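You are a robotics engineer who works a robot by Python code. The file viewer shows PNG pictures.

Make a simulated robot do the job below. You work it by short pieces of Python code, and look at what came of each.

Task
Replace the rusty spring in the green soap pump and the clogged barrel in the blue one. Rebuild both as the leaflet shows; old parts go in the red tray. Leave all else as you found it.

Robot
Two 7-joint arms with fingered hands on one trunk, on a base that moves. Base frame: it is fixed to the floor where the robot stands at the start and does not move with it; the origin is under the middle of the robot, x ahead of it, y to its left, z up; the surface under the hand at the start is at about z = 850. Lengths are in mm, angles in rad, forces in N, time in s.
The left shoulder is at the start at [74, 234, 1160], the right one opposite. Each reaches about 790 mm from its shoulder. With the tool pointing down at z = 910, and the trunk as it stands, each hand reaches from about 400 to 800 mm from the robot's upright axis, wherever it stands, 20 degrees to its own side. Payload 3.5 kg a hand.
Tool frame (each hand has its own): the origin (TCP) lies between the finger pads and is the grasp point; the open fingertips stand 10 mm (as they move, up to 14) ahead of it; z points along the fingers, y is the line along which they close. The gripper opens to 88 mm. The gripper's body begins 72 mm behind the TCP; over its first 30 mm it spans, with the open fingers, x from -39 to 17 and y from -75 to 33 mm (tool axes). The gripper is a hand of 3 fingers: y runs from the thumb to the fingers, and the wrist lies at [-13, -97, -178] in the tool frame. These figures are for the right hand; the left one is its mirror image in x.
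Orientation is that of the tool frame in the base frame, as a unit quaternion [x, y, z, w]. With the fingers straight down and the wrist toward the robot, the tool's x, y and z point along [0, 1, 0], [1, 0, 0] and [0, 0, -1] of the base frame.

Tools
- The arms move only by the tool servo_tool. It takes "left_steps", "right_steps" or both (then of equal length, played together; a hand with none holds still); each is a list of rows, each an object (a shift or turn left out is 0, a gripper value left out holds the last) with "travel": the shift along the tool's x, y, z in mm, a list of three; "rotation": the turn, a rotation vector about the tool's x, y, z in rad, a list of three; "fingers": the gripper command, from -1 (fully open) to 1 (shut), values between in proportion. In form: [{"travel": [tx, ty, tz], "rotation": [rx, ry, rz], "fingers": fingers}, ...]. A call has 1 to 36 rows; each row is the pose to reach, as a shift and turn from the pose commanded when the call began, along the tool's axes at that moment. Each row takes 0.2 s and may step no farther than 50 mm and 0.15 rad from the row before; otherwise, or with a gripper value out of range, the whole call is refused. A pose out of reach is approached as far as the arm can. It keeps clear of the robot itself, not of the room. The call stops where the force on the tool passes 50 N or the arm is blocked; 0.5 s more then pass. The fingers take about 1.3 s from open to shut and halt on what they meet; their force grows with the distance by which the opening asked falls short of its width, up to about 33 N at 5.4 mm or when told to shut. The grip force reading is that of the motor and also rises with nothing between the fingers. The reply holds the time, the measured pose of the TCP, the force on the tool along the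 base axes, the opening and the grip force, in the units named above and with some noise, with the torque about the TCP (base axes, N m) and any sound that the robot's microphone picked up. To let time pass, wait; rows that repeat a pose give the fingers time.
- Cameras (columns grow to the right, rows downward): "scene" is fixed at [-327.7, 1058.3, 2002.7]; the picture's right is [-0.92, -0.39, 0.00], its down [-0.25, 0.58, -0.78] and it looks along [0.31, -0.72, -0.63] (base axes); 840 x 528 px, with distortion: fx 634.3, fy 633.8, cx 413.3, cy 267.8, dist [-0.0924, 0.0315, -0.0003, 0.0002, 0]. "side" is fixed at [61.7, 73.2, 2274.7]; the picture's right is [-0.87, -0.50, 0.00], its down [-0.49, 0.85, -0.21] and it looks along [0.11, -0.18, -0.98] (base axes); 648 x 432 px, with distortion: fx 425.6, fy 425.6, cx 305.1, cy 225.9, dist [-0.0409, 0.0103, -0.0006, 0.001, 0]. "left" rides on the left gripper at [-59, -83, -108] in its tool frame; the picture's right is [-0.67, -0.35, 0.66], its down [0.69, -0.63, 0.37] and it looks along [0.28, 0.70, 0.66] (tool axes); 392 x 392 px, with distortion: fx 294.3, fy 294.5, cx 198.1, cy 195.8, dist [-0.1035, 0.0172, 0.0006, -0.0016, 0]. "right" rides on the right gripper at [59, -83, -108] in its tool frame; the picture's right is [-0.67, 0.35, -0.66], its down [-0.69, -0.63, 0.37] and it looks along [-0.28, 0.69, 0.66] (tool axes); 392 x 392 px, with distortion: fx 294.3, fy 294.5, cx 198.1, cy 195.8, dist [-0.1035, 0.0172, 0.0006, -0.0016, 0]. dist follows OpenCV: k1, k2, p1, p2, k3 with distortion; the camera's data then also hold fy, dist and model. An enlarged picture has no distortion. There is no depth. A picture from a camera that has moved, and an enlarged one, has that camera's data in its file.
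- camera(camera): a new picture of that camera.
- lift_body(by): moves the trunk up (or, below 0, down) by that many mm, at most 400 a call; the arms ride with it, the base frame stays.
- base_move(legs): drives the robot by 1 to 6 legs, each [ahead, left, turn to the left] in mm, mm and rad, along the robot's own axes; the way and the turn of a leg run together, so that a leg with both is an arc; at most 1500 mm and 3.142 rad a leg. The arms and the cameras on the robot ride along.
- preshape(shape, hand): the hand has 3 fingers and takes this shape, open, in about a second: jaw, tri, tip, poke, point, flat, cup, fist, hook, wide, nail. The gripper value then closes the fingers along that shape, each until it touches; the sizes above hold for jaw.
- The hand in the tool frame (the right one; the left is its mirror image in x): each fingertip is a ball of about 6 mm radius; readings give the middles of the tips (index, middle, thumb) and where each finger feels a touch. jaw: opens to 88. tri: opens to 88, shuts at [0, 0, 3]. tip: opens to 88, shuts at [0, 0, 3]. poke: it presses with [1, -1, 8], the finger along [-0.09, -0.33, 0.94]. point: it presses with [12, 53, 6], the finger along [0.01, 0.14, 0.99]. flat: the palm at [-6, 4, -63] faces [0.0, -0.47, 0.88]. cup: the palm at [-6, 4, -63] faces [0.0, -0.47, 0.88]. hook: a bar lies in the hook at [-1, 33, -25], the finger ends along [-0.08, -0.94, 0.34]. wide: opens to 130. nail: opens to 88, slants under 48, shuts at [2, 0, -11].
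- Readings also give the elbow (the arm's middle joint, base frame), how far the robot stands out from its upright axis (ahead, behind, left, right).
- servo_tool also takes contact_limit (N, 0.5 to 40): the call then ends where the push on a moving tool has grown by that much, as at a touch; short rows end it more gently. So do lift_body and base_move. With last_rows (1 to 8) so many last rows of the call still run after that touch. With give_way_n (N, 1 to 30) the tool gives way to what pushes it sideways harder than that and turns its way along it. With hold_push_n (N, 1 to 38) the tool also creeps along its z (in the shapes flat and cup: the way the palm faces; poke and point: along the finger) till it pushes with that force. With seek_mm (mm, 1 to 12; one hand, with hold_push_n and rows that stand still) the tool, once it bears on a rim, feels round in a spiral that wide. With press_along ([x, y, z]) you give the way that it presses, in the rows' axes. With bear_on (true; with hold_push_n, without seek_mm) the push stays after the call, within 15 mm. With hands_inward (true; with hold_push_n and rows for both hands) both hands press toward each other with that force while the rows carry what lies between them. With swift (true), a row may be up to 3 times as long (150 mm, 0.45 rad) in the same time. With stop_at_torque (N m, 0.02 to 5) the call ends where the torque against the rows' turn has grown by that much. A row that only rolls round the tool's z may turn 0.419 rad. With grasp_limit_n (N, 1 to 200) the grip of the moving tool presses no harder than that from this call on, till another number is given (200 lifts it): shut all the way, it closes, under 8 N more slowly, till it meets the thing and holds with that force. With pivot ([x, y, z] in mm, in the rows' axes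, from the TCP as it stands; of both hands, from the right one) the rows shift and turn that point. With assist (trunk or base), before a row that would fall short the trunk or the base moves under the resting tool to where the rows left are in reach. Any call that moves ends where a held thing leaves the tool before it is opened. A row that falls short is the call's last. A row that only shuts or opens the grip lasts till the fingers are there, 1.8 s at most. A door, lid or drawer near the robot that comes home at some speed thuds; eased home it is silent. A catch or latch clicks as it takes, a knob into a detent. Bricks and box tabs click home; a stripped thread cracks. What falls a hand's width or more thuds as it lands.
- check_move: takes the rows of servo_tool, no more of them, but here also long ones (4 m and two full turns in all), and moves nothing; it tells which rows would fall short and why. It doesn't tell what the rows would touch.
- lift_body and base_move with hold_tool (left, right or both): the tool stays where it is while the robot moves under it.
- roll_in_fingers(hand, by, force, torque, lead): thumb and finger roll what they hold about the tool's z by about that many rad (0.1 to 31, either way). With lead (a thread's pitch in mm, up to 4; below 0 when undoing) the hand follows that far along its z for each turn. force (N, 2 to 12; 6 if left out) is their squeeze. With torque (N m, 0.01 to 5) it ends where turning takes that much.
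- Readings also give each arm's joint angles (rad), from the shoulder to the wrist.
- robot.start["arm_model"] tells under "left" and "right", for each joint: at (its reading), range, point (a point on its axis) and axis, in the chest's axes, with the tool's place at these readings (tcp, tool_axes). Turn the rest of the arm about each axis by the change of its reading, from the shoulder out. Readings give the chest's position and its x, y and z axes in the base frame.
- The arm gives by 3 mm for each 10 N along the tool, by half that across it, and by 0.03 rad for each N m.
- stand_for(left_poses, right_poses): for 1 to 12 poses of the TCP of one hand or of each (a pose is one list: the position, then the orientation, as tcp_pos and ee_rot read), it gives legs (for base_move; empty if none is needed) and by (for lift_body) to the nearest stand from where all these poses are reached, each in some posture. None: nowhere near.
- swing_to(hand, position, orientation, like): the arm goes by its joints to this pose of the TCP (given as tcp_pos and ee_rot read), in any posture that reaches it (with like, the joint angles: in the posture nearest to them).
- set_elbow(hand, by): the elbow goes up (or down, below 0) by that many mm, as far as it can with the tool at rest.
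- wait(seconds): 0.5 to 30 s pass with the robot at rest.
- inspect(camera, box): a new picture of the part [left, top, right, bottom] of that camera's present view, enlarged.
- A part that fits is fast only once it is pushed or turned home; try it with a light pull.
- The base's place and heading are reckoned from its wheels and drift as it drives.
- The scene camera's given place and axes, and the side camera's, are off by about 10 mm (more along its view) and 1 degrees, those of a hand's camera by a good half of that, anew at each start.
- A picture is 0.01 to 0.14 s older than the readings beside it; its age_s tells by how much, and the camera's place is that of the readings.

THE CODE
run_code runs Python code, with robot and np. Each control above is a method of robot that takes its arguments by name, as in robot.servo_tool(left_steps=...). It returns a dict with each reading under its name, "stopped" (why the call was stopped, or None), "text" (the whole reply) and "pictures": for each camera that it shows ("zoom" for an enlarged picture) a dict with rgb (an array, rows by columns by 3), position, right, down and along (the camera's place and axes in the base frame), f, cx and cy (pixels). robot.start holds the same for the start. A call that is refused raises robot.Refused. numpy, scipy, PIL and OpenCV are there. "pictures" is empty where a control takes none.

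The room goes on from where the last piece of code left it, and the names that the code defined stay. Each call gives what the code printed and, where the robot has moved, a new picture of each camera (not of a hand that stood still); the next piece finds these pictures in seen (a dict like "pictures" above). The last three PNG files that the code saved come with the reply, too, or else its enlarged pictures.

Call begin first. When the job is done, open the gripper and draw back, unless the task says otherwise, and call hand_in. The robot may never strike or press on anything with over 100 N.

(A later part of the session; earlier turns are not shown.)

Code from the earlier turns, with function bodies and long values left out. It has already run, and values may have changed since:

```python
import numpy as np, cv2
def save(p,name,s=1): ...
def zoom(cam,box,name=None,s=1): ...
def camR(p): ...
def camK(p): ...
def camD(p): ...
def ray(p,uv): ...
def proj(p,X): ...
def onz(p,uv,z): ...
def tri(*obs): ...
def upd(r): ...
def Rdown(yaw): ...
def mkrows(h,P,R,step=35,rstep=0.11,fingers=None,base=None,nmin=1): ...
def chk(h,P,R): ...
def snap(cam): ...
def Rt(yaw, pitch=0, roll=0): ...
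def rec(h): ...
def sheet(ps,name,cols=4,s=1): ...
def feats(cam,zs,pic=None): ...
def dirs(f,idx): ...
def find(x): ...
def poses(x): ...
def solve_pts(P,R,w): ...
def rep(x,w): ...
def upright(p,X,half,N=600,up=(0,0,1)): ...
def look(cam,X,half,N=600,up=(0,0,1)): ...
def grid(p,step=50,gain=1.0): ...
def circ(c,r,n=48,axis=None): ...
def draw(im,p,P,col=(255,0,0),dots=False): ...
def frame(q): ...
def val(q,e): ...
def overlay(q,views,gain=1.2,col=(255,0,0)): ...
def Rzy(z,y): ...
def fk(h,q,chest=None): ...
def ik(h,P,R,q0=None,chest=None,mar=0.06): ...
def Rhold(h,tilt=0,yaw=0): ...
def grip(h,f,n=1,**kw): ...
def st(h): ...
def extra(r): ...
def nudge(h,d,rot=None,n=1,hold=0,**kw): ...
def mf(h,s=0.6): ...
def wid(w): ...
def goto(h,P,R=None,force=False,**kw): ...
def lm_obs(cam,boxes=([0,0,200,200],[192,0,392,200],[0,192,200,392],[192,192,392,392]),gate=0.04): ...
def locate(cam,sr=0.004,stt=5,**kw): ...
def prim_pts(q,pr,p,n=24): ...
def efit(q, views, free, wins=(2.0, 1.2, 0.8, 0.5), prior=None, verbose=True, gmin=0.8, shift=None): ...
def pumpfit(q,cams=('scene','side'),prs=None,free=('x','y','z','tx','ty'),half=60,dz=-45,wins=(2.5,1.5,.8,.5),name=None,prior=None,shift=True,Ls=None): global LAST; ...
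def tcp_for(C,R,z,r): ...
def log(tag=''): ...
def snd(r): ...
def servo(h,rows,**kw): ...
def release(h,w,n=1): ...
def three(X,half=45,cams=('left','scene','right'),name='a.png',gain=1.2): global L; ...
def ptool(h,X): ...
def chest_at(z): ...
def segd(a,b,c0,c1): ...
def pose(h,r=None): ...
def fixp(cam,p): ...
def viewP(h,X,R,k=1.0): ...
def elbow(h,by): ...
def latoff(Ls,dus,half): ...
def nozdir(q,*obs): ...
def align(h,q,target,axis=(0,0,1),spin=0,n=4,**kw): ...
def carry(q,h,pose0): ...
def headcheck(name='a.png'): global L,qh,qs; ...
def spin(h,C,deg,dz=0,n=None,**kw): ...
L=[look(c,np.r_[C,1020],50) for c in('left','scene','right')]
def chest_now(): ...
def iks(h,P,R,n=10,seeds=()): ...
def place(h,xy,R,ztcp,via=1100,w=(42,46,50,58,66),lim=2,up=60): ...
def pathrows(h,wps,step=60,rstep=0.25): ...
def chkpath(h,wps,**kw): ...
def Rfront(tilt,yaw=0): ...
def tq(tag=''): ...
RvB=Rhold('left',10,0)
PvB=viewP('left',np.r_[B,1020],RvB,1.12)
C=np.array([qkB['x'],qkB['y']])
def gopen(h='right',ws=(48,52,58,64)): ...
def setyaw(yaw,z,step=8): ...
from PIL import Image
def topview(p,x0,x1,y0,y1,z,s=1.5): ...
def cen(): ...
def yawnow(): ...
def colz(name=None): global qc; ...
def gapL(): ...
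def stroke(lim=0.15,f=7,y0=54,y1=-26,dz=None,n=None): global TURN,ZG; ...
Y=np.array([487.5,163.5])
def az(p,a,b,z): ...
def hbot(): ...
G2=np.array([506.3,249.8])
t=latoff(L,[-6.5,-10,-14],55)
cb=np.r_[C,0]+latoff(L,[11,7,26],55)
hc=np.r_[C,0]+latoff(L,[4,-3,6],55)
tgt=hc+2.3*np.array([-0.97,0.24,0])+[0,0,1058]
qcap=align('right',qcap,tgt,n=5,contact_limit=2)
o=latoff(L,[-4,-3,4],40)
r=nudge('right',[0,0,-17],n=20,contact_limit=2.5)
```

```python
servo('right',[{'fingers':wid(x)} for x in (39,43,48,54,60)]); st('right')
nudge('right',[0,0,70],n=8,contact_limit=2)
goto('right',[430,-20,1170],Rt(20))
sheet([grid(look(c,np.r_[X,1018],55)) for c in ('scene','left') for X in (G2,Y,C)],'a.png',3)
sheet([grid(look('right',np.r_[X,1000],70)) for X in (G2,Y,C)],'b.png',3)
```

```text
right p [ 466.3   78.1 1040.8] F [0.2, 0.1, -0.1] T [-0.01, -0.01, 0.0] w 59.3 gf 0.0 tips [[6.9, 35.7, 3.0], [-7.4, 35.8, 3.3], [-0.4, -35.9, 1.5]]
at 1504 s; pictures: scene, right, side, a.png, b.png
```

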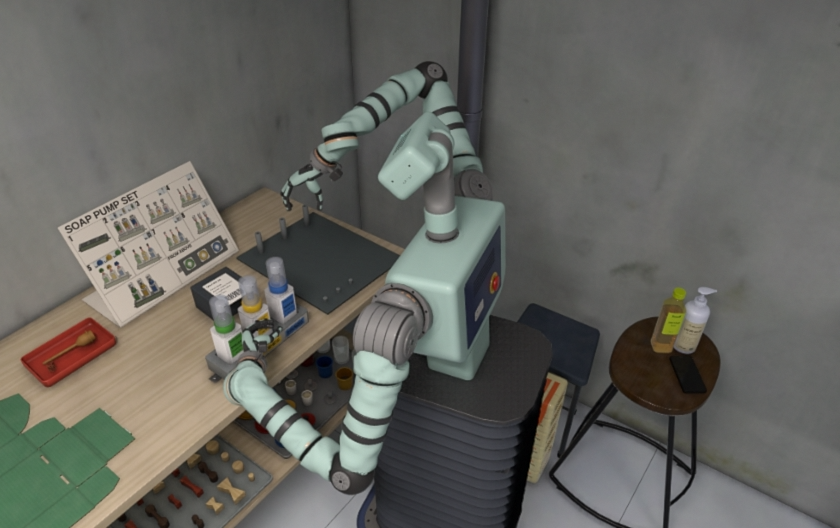

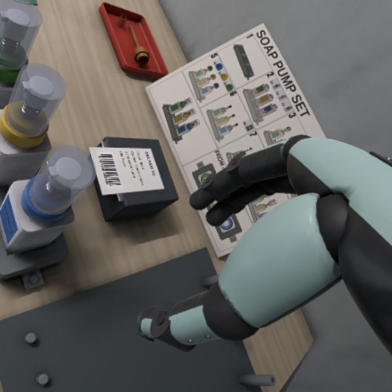

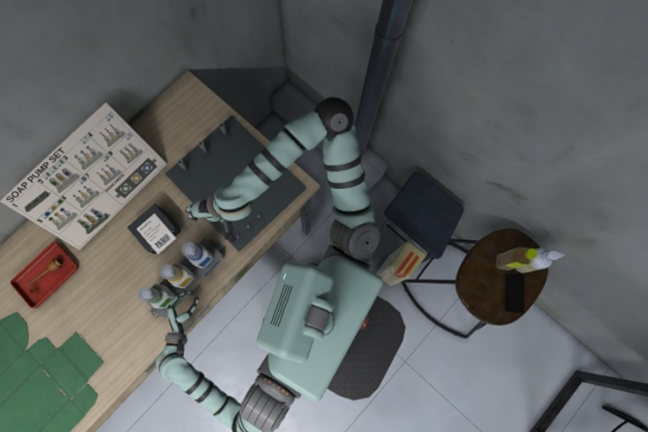

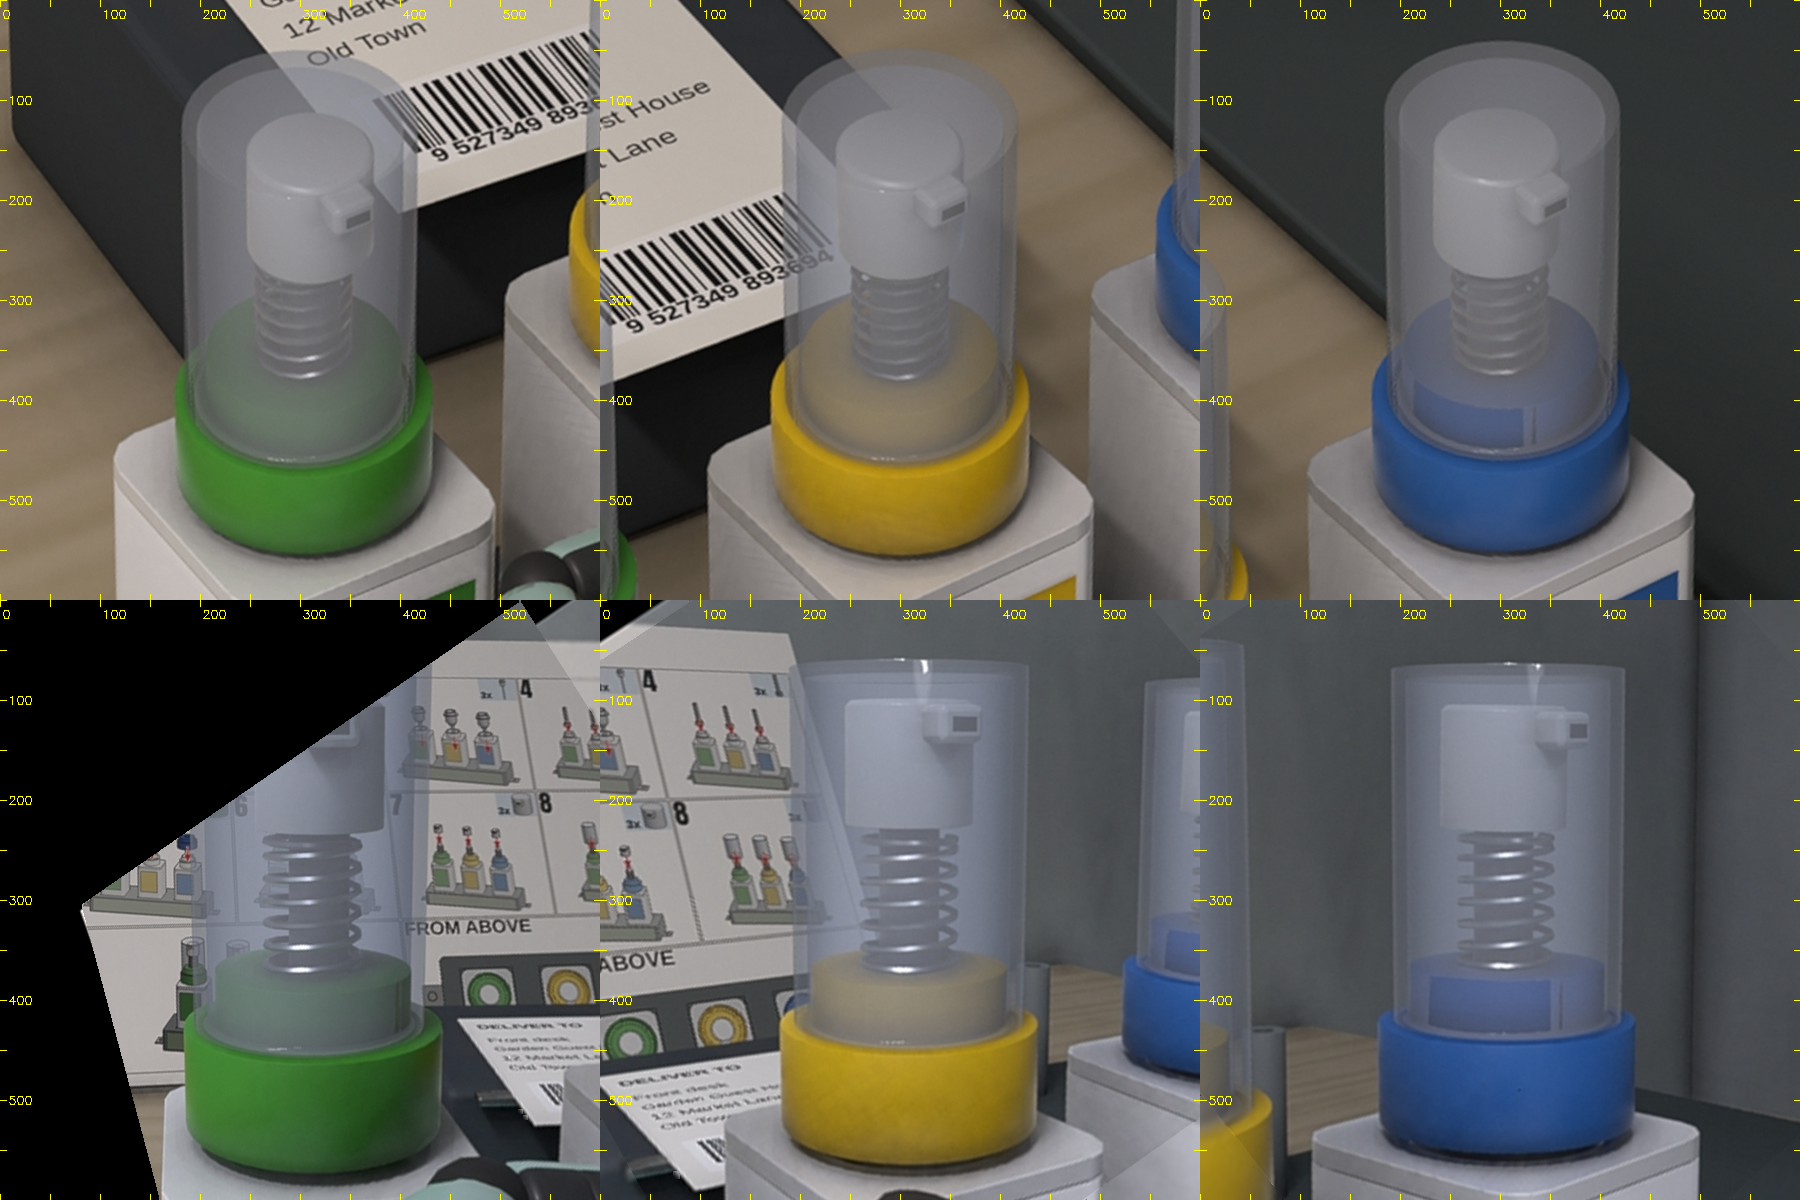

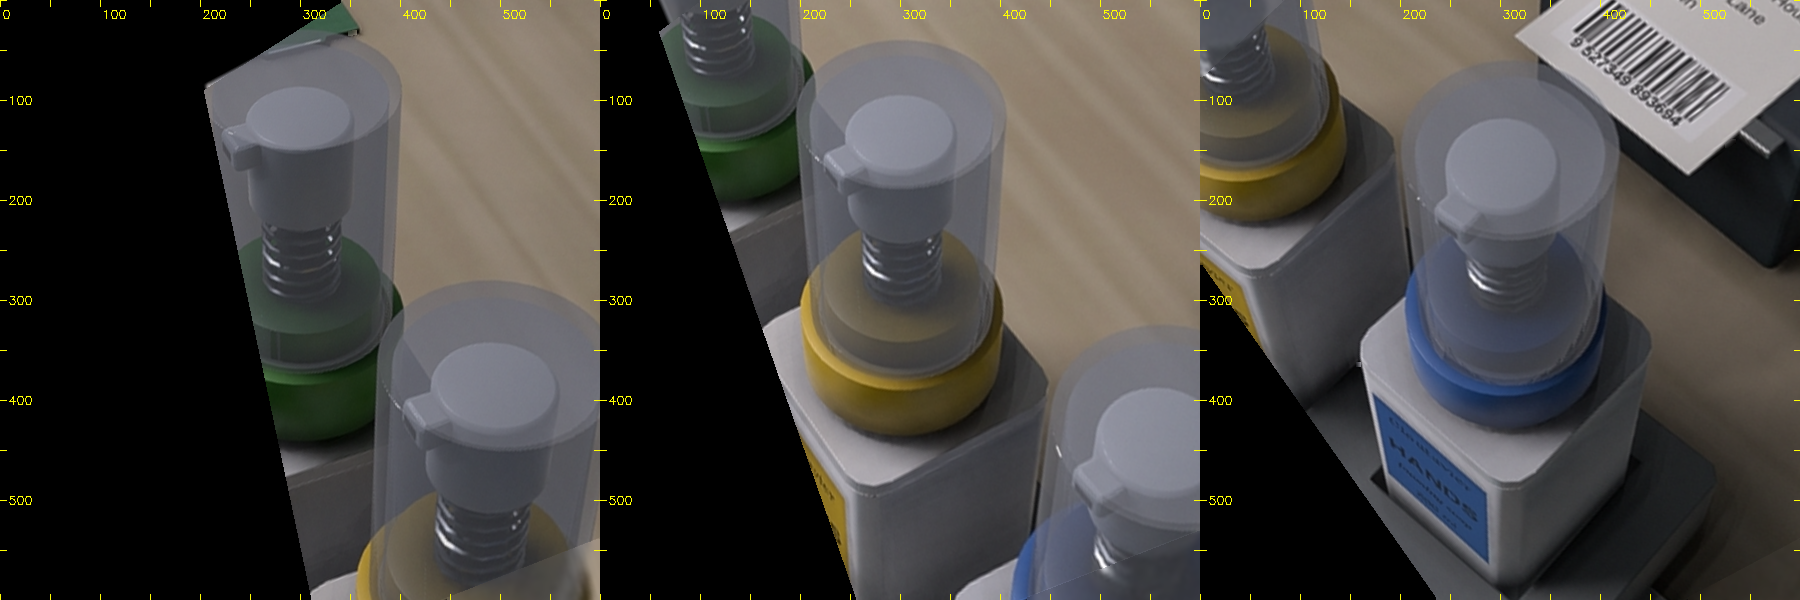

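```python
goto('left',PvB+[0,0,140],RvB)
goto('left',[400,300,1130],RvB)
goto('left',[400,370,1150],Rt(-5,20))
goto('right',[400,-190,1160],Rt(0,10))
servo('left',[{'fingers':-1.0}],grasp_limit_n=200); servo('right',[{'fingers':-1.0}],grasp_limit_n=200)
upd(robot.wait(seconds=2)); st('left'); st('right')
s0=robot.start['pictures']
for c,n in (('scene','a.png'),('side','b.png')):
    now=robot.camera(camera=c)['pictures'][c]['rgb']; a=s0[c]['rgb']
    d=np.abs(cv2.GaussianBlur(now,(3,3),0).astype(int)-cv2.GaussianBlur(a,(3,3),0).astype(int)).max(2)
    dd=np.clip(d*4,0,255).astype(np.uint8)
    Image.fromarray(np.vstack([np.hstack([a,now]),np.hstack([np.dstack([dd]*3),np.zeros_like(a)])])).save(n)
```

```text
goto err left [-1.8  0.8  0.7] [-0.39  0.24 -0.09]
goto err right [ 0.7  1.2 -1.5] [ 0.01  0.1  -0.08]
left p [ 399.8  369.4 1150.4] F [-0.1, 0.0, 0.3] T [0.06, -0.02, -0.01] w 82.5 gf 0.1 tips [[-7.1, 49.1, 1.3], [7.2, 48.7, 4.3], [-0.2, -50.6, 0.7]]
right p [ 399.1 -189.2 1159.9] F [-0.7, 0.6, -0.4] T [-0.01, 0.02, -0.02] w 81.9 gf 0.1 tips [[7.1, 49.7, 2.1], [-6.8, 50.4, 2.4], [0.3, -50.0, 1.3]]
at 1528 s; pictures: scene, right, left, side, a.png, b.png
```

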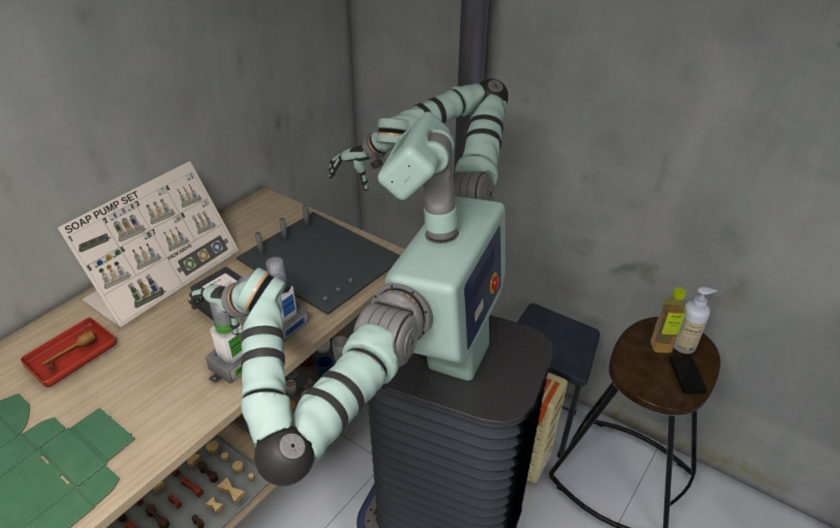

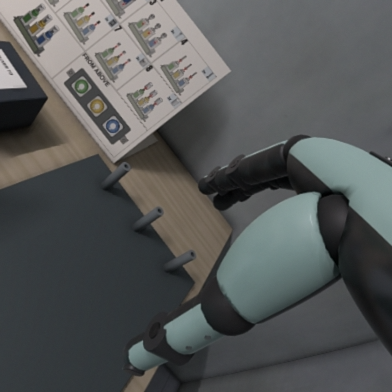

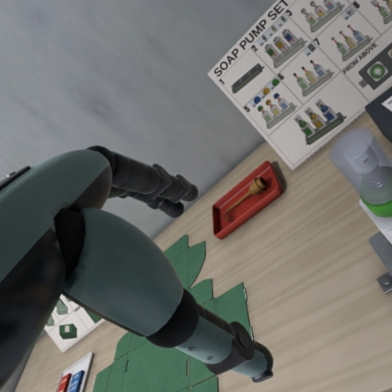

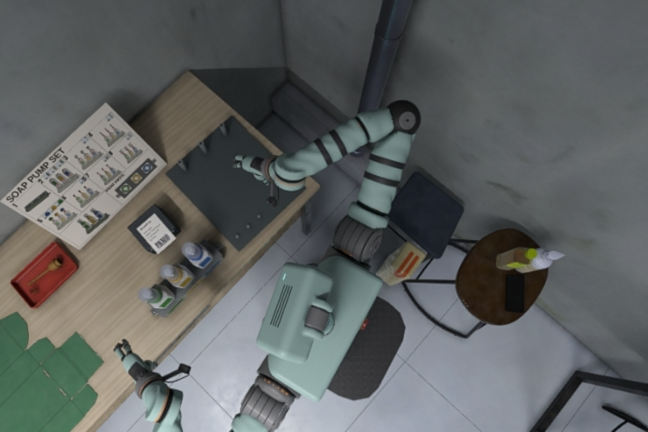

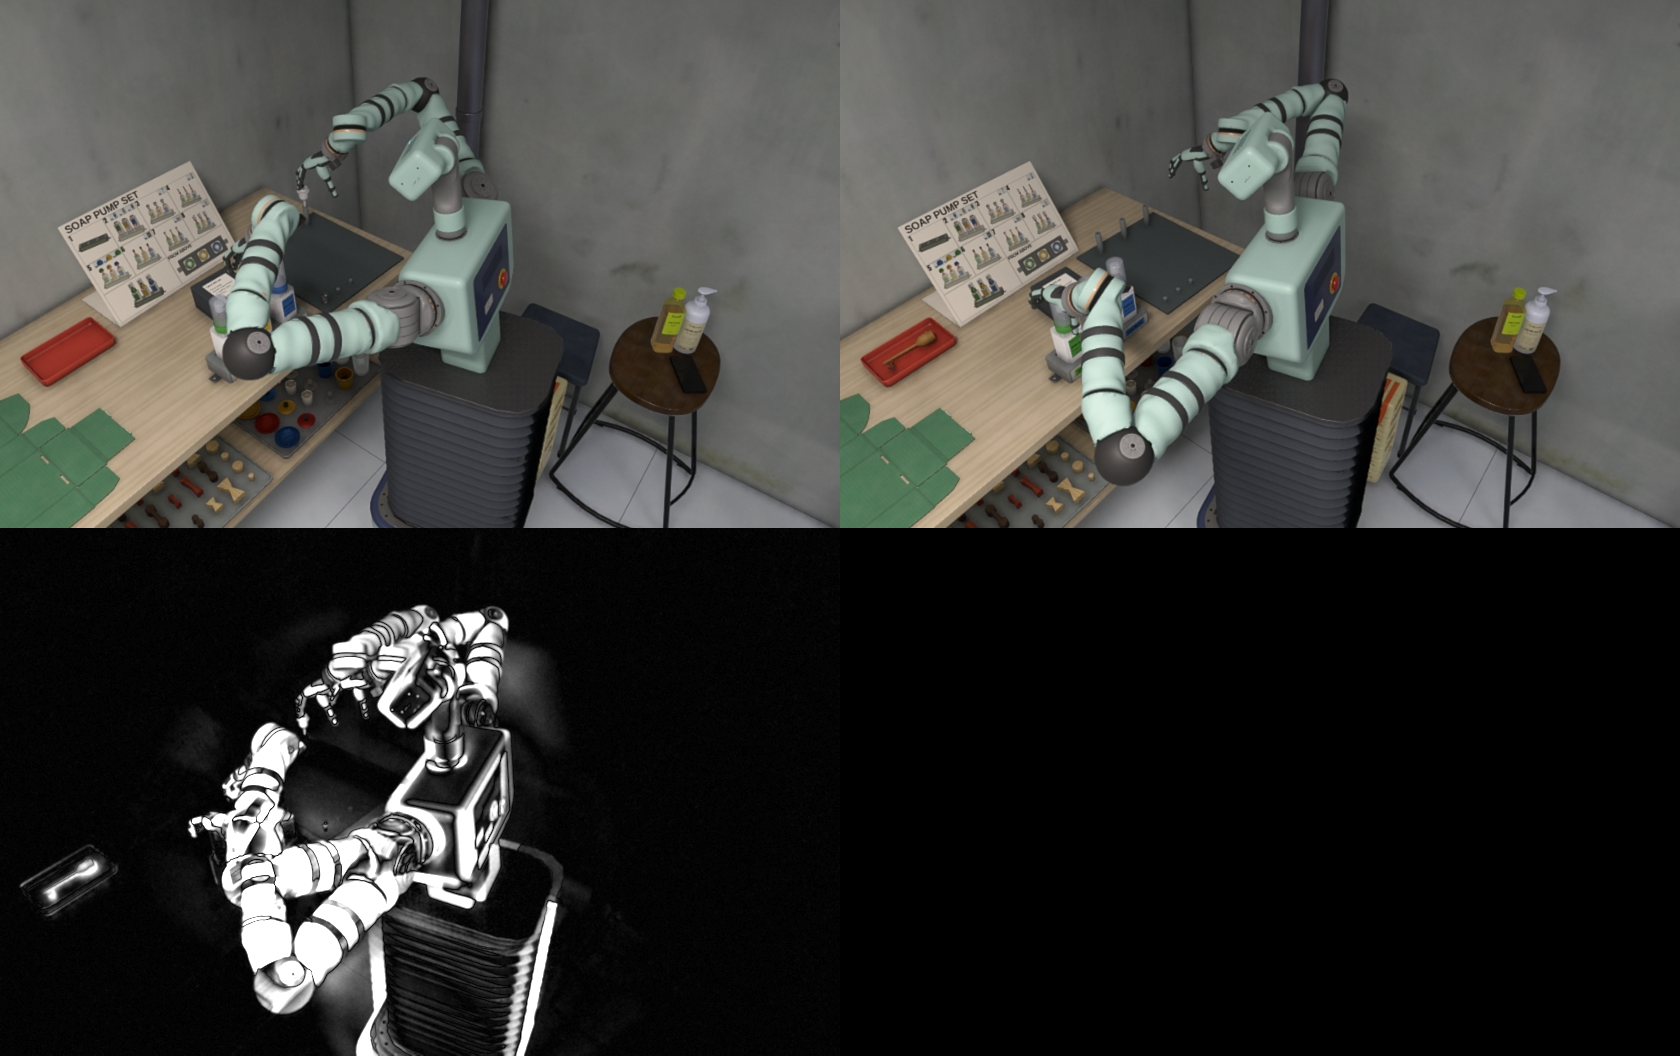

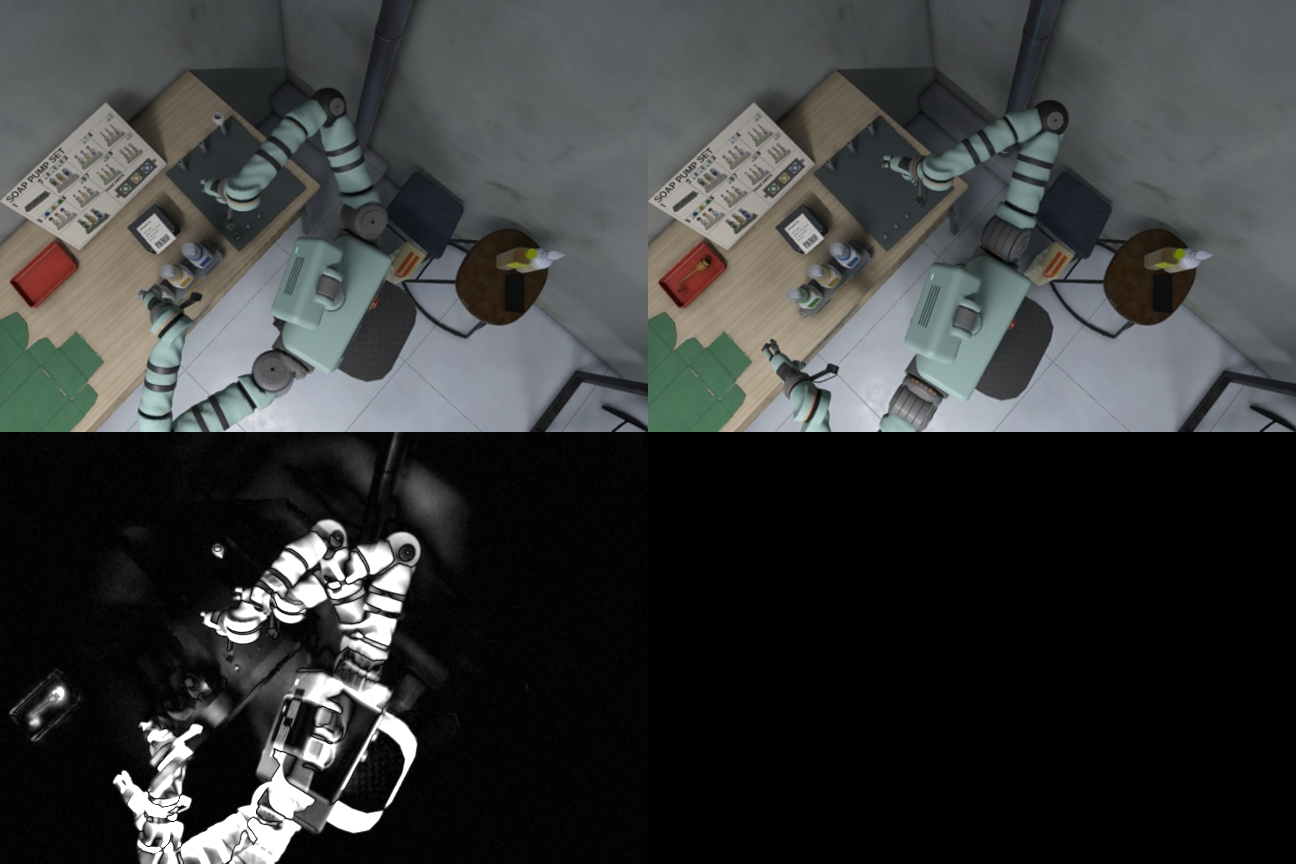

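```python
A=[look('scene',[912,397,865],120),look('side',[912,397,865],120),look('side',np.r_[Y,990],140)]
sheet([p for p in A],'a.png',3)
a=cv2.cvtColor(s0['side']['rgb'],cv2.COLOR_RGB2LAB)[...,1].astype(np.float32); b=cv2.cvtColor(robot.camera(camera='side')['pictures']['side']['rgb'],cv2.COLOR_RGB2LAB)[...,1].astype(np.float32)
def cen2(m):
    m=(m[235:315,5:85]>150).astype(np.uint8); c=max(cv2.findContours(m,cv2.RETR_EXTERNAL,cv2.CHAIN_APPROX_NONE)[0],key=cv2.contourArea); M=cv2.moments(c); return np.array([M['m10'],M['m01']])/M['m00']
print('tray shift px',cen2(b)-cen2(a),'(about 3.7 mm a px)')
```

```text
tray shift px [0.4  0.48] (about 3.7 mm a px)
at 1535 s; pictures: a.png
```

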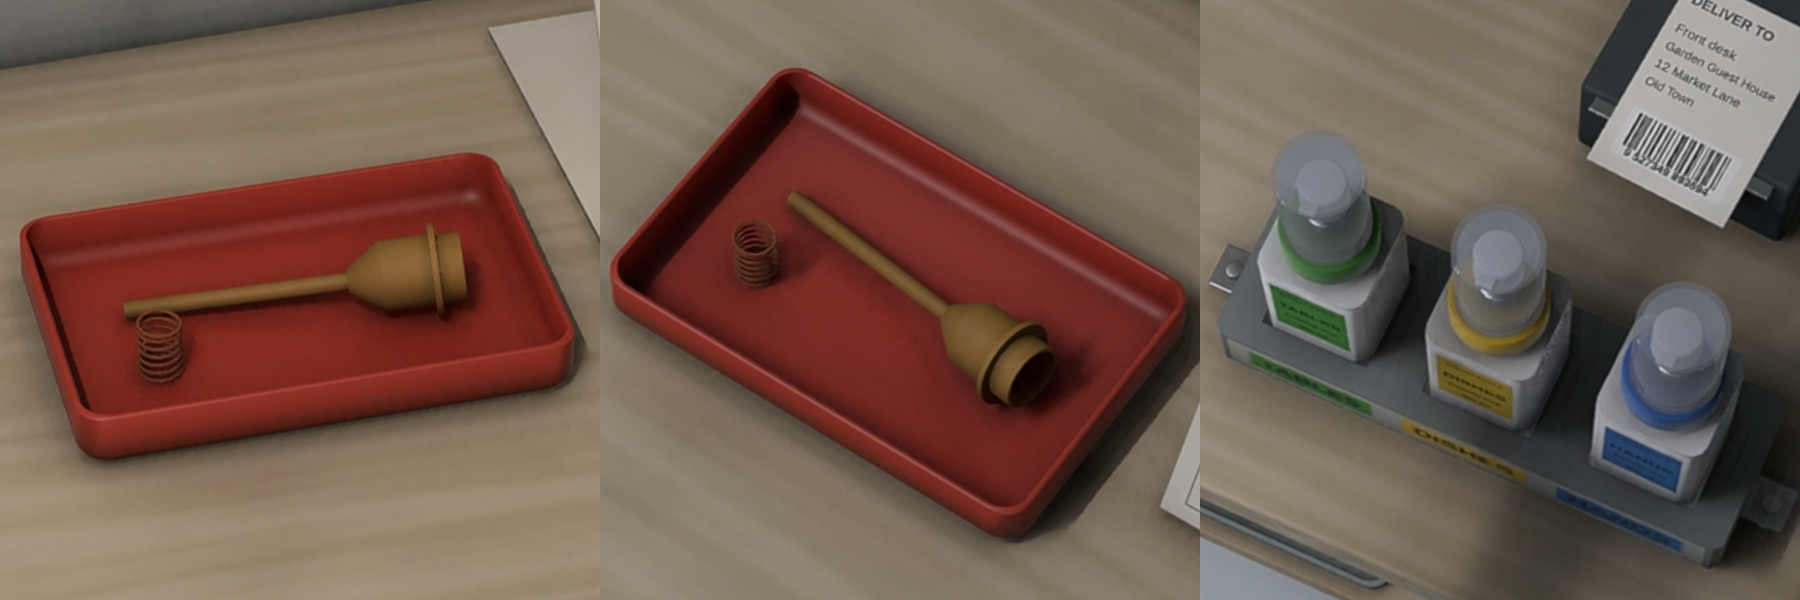

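Request:
hand_in()

```text
Handed in.
```

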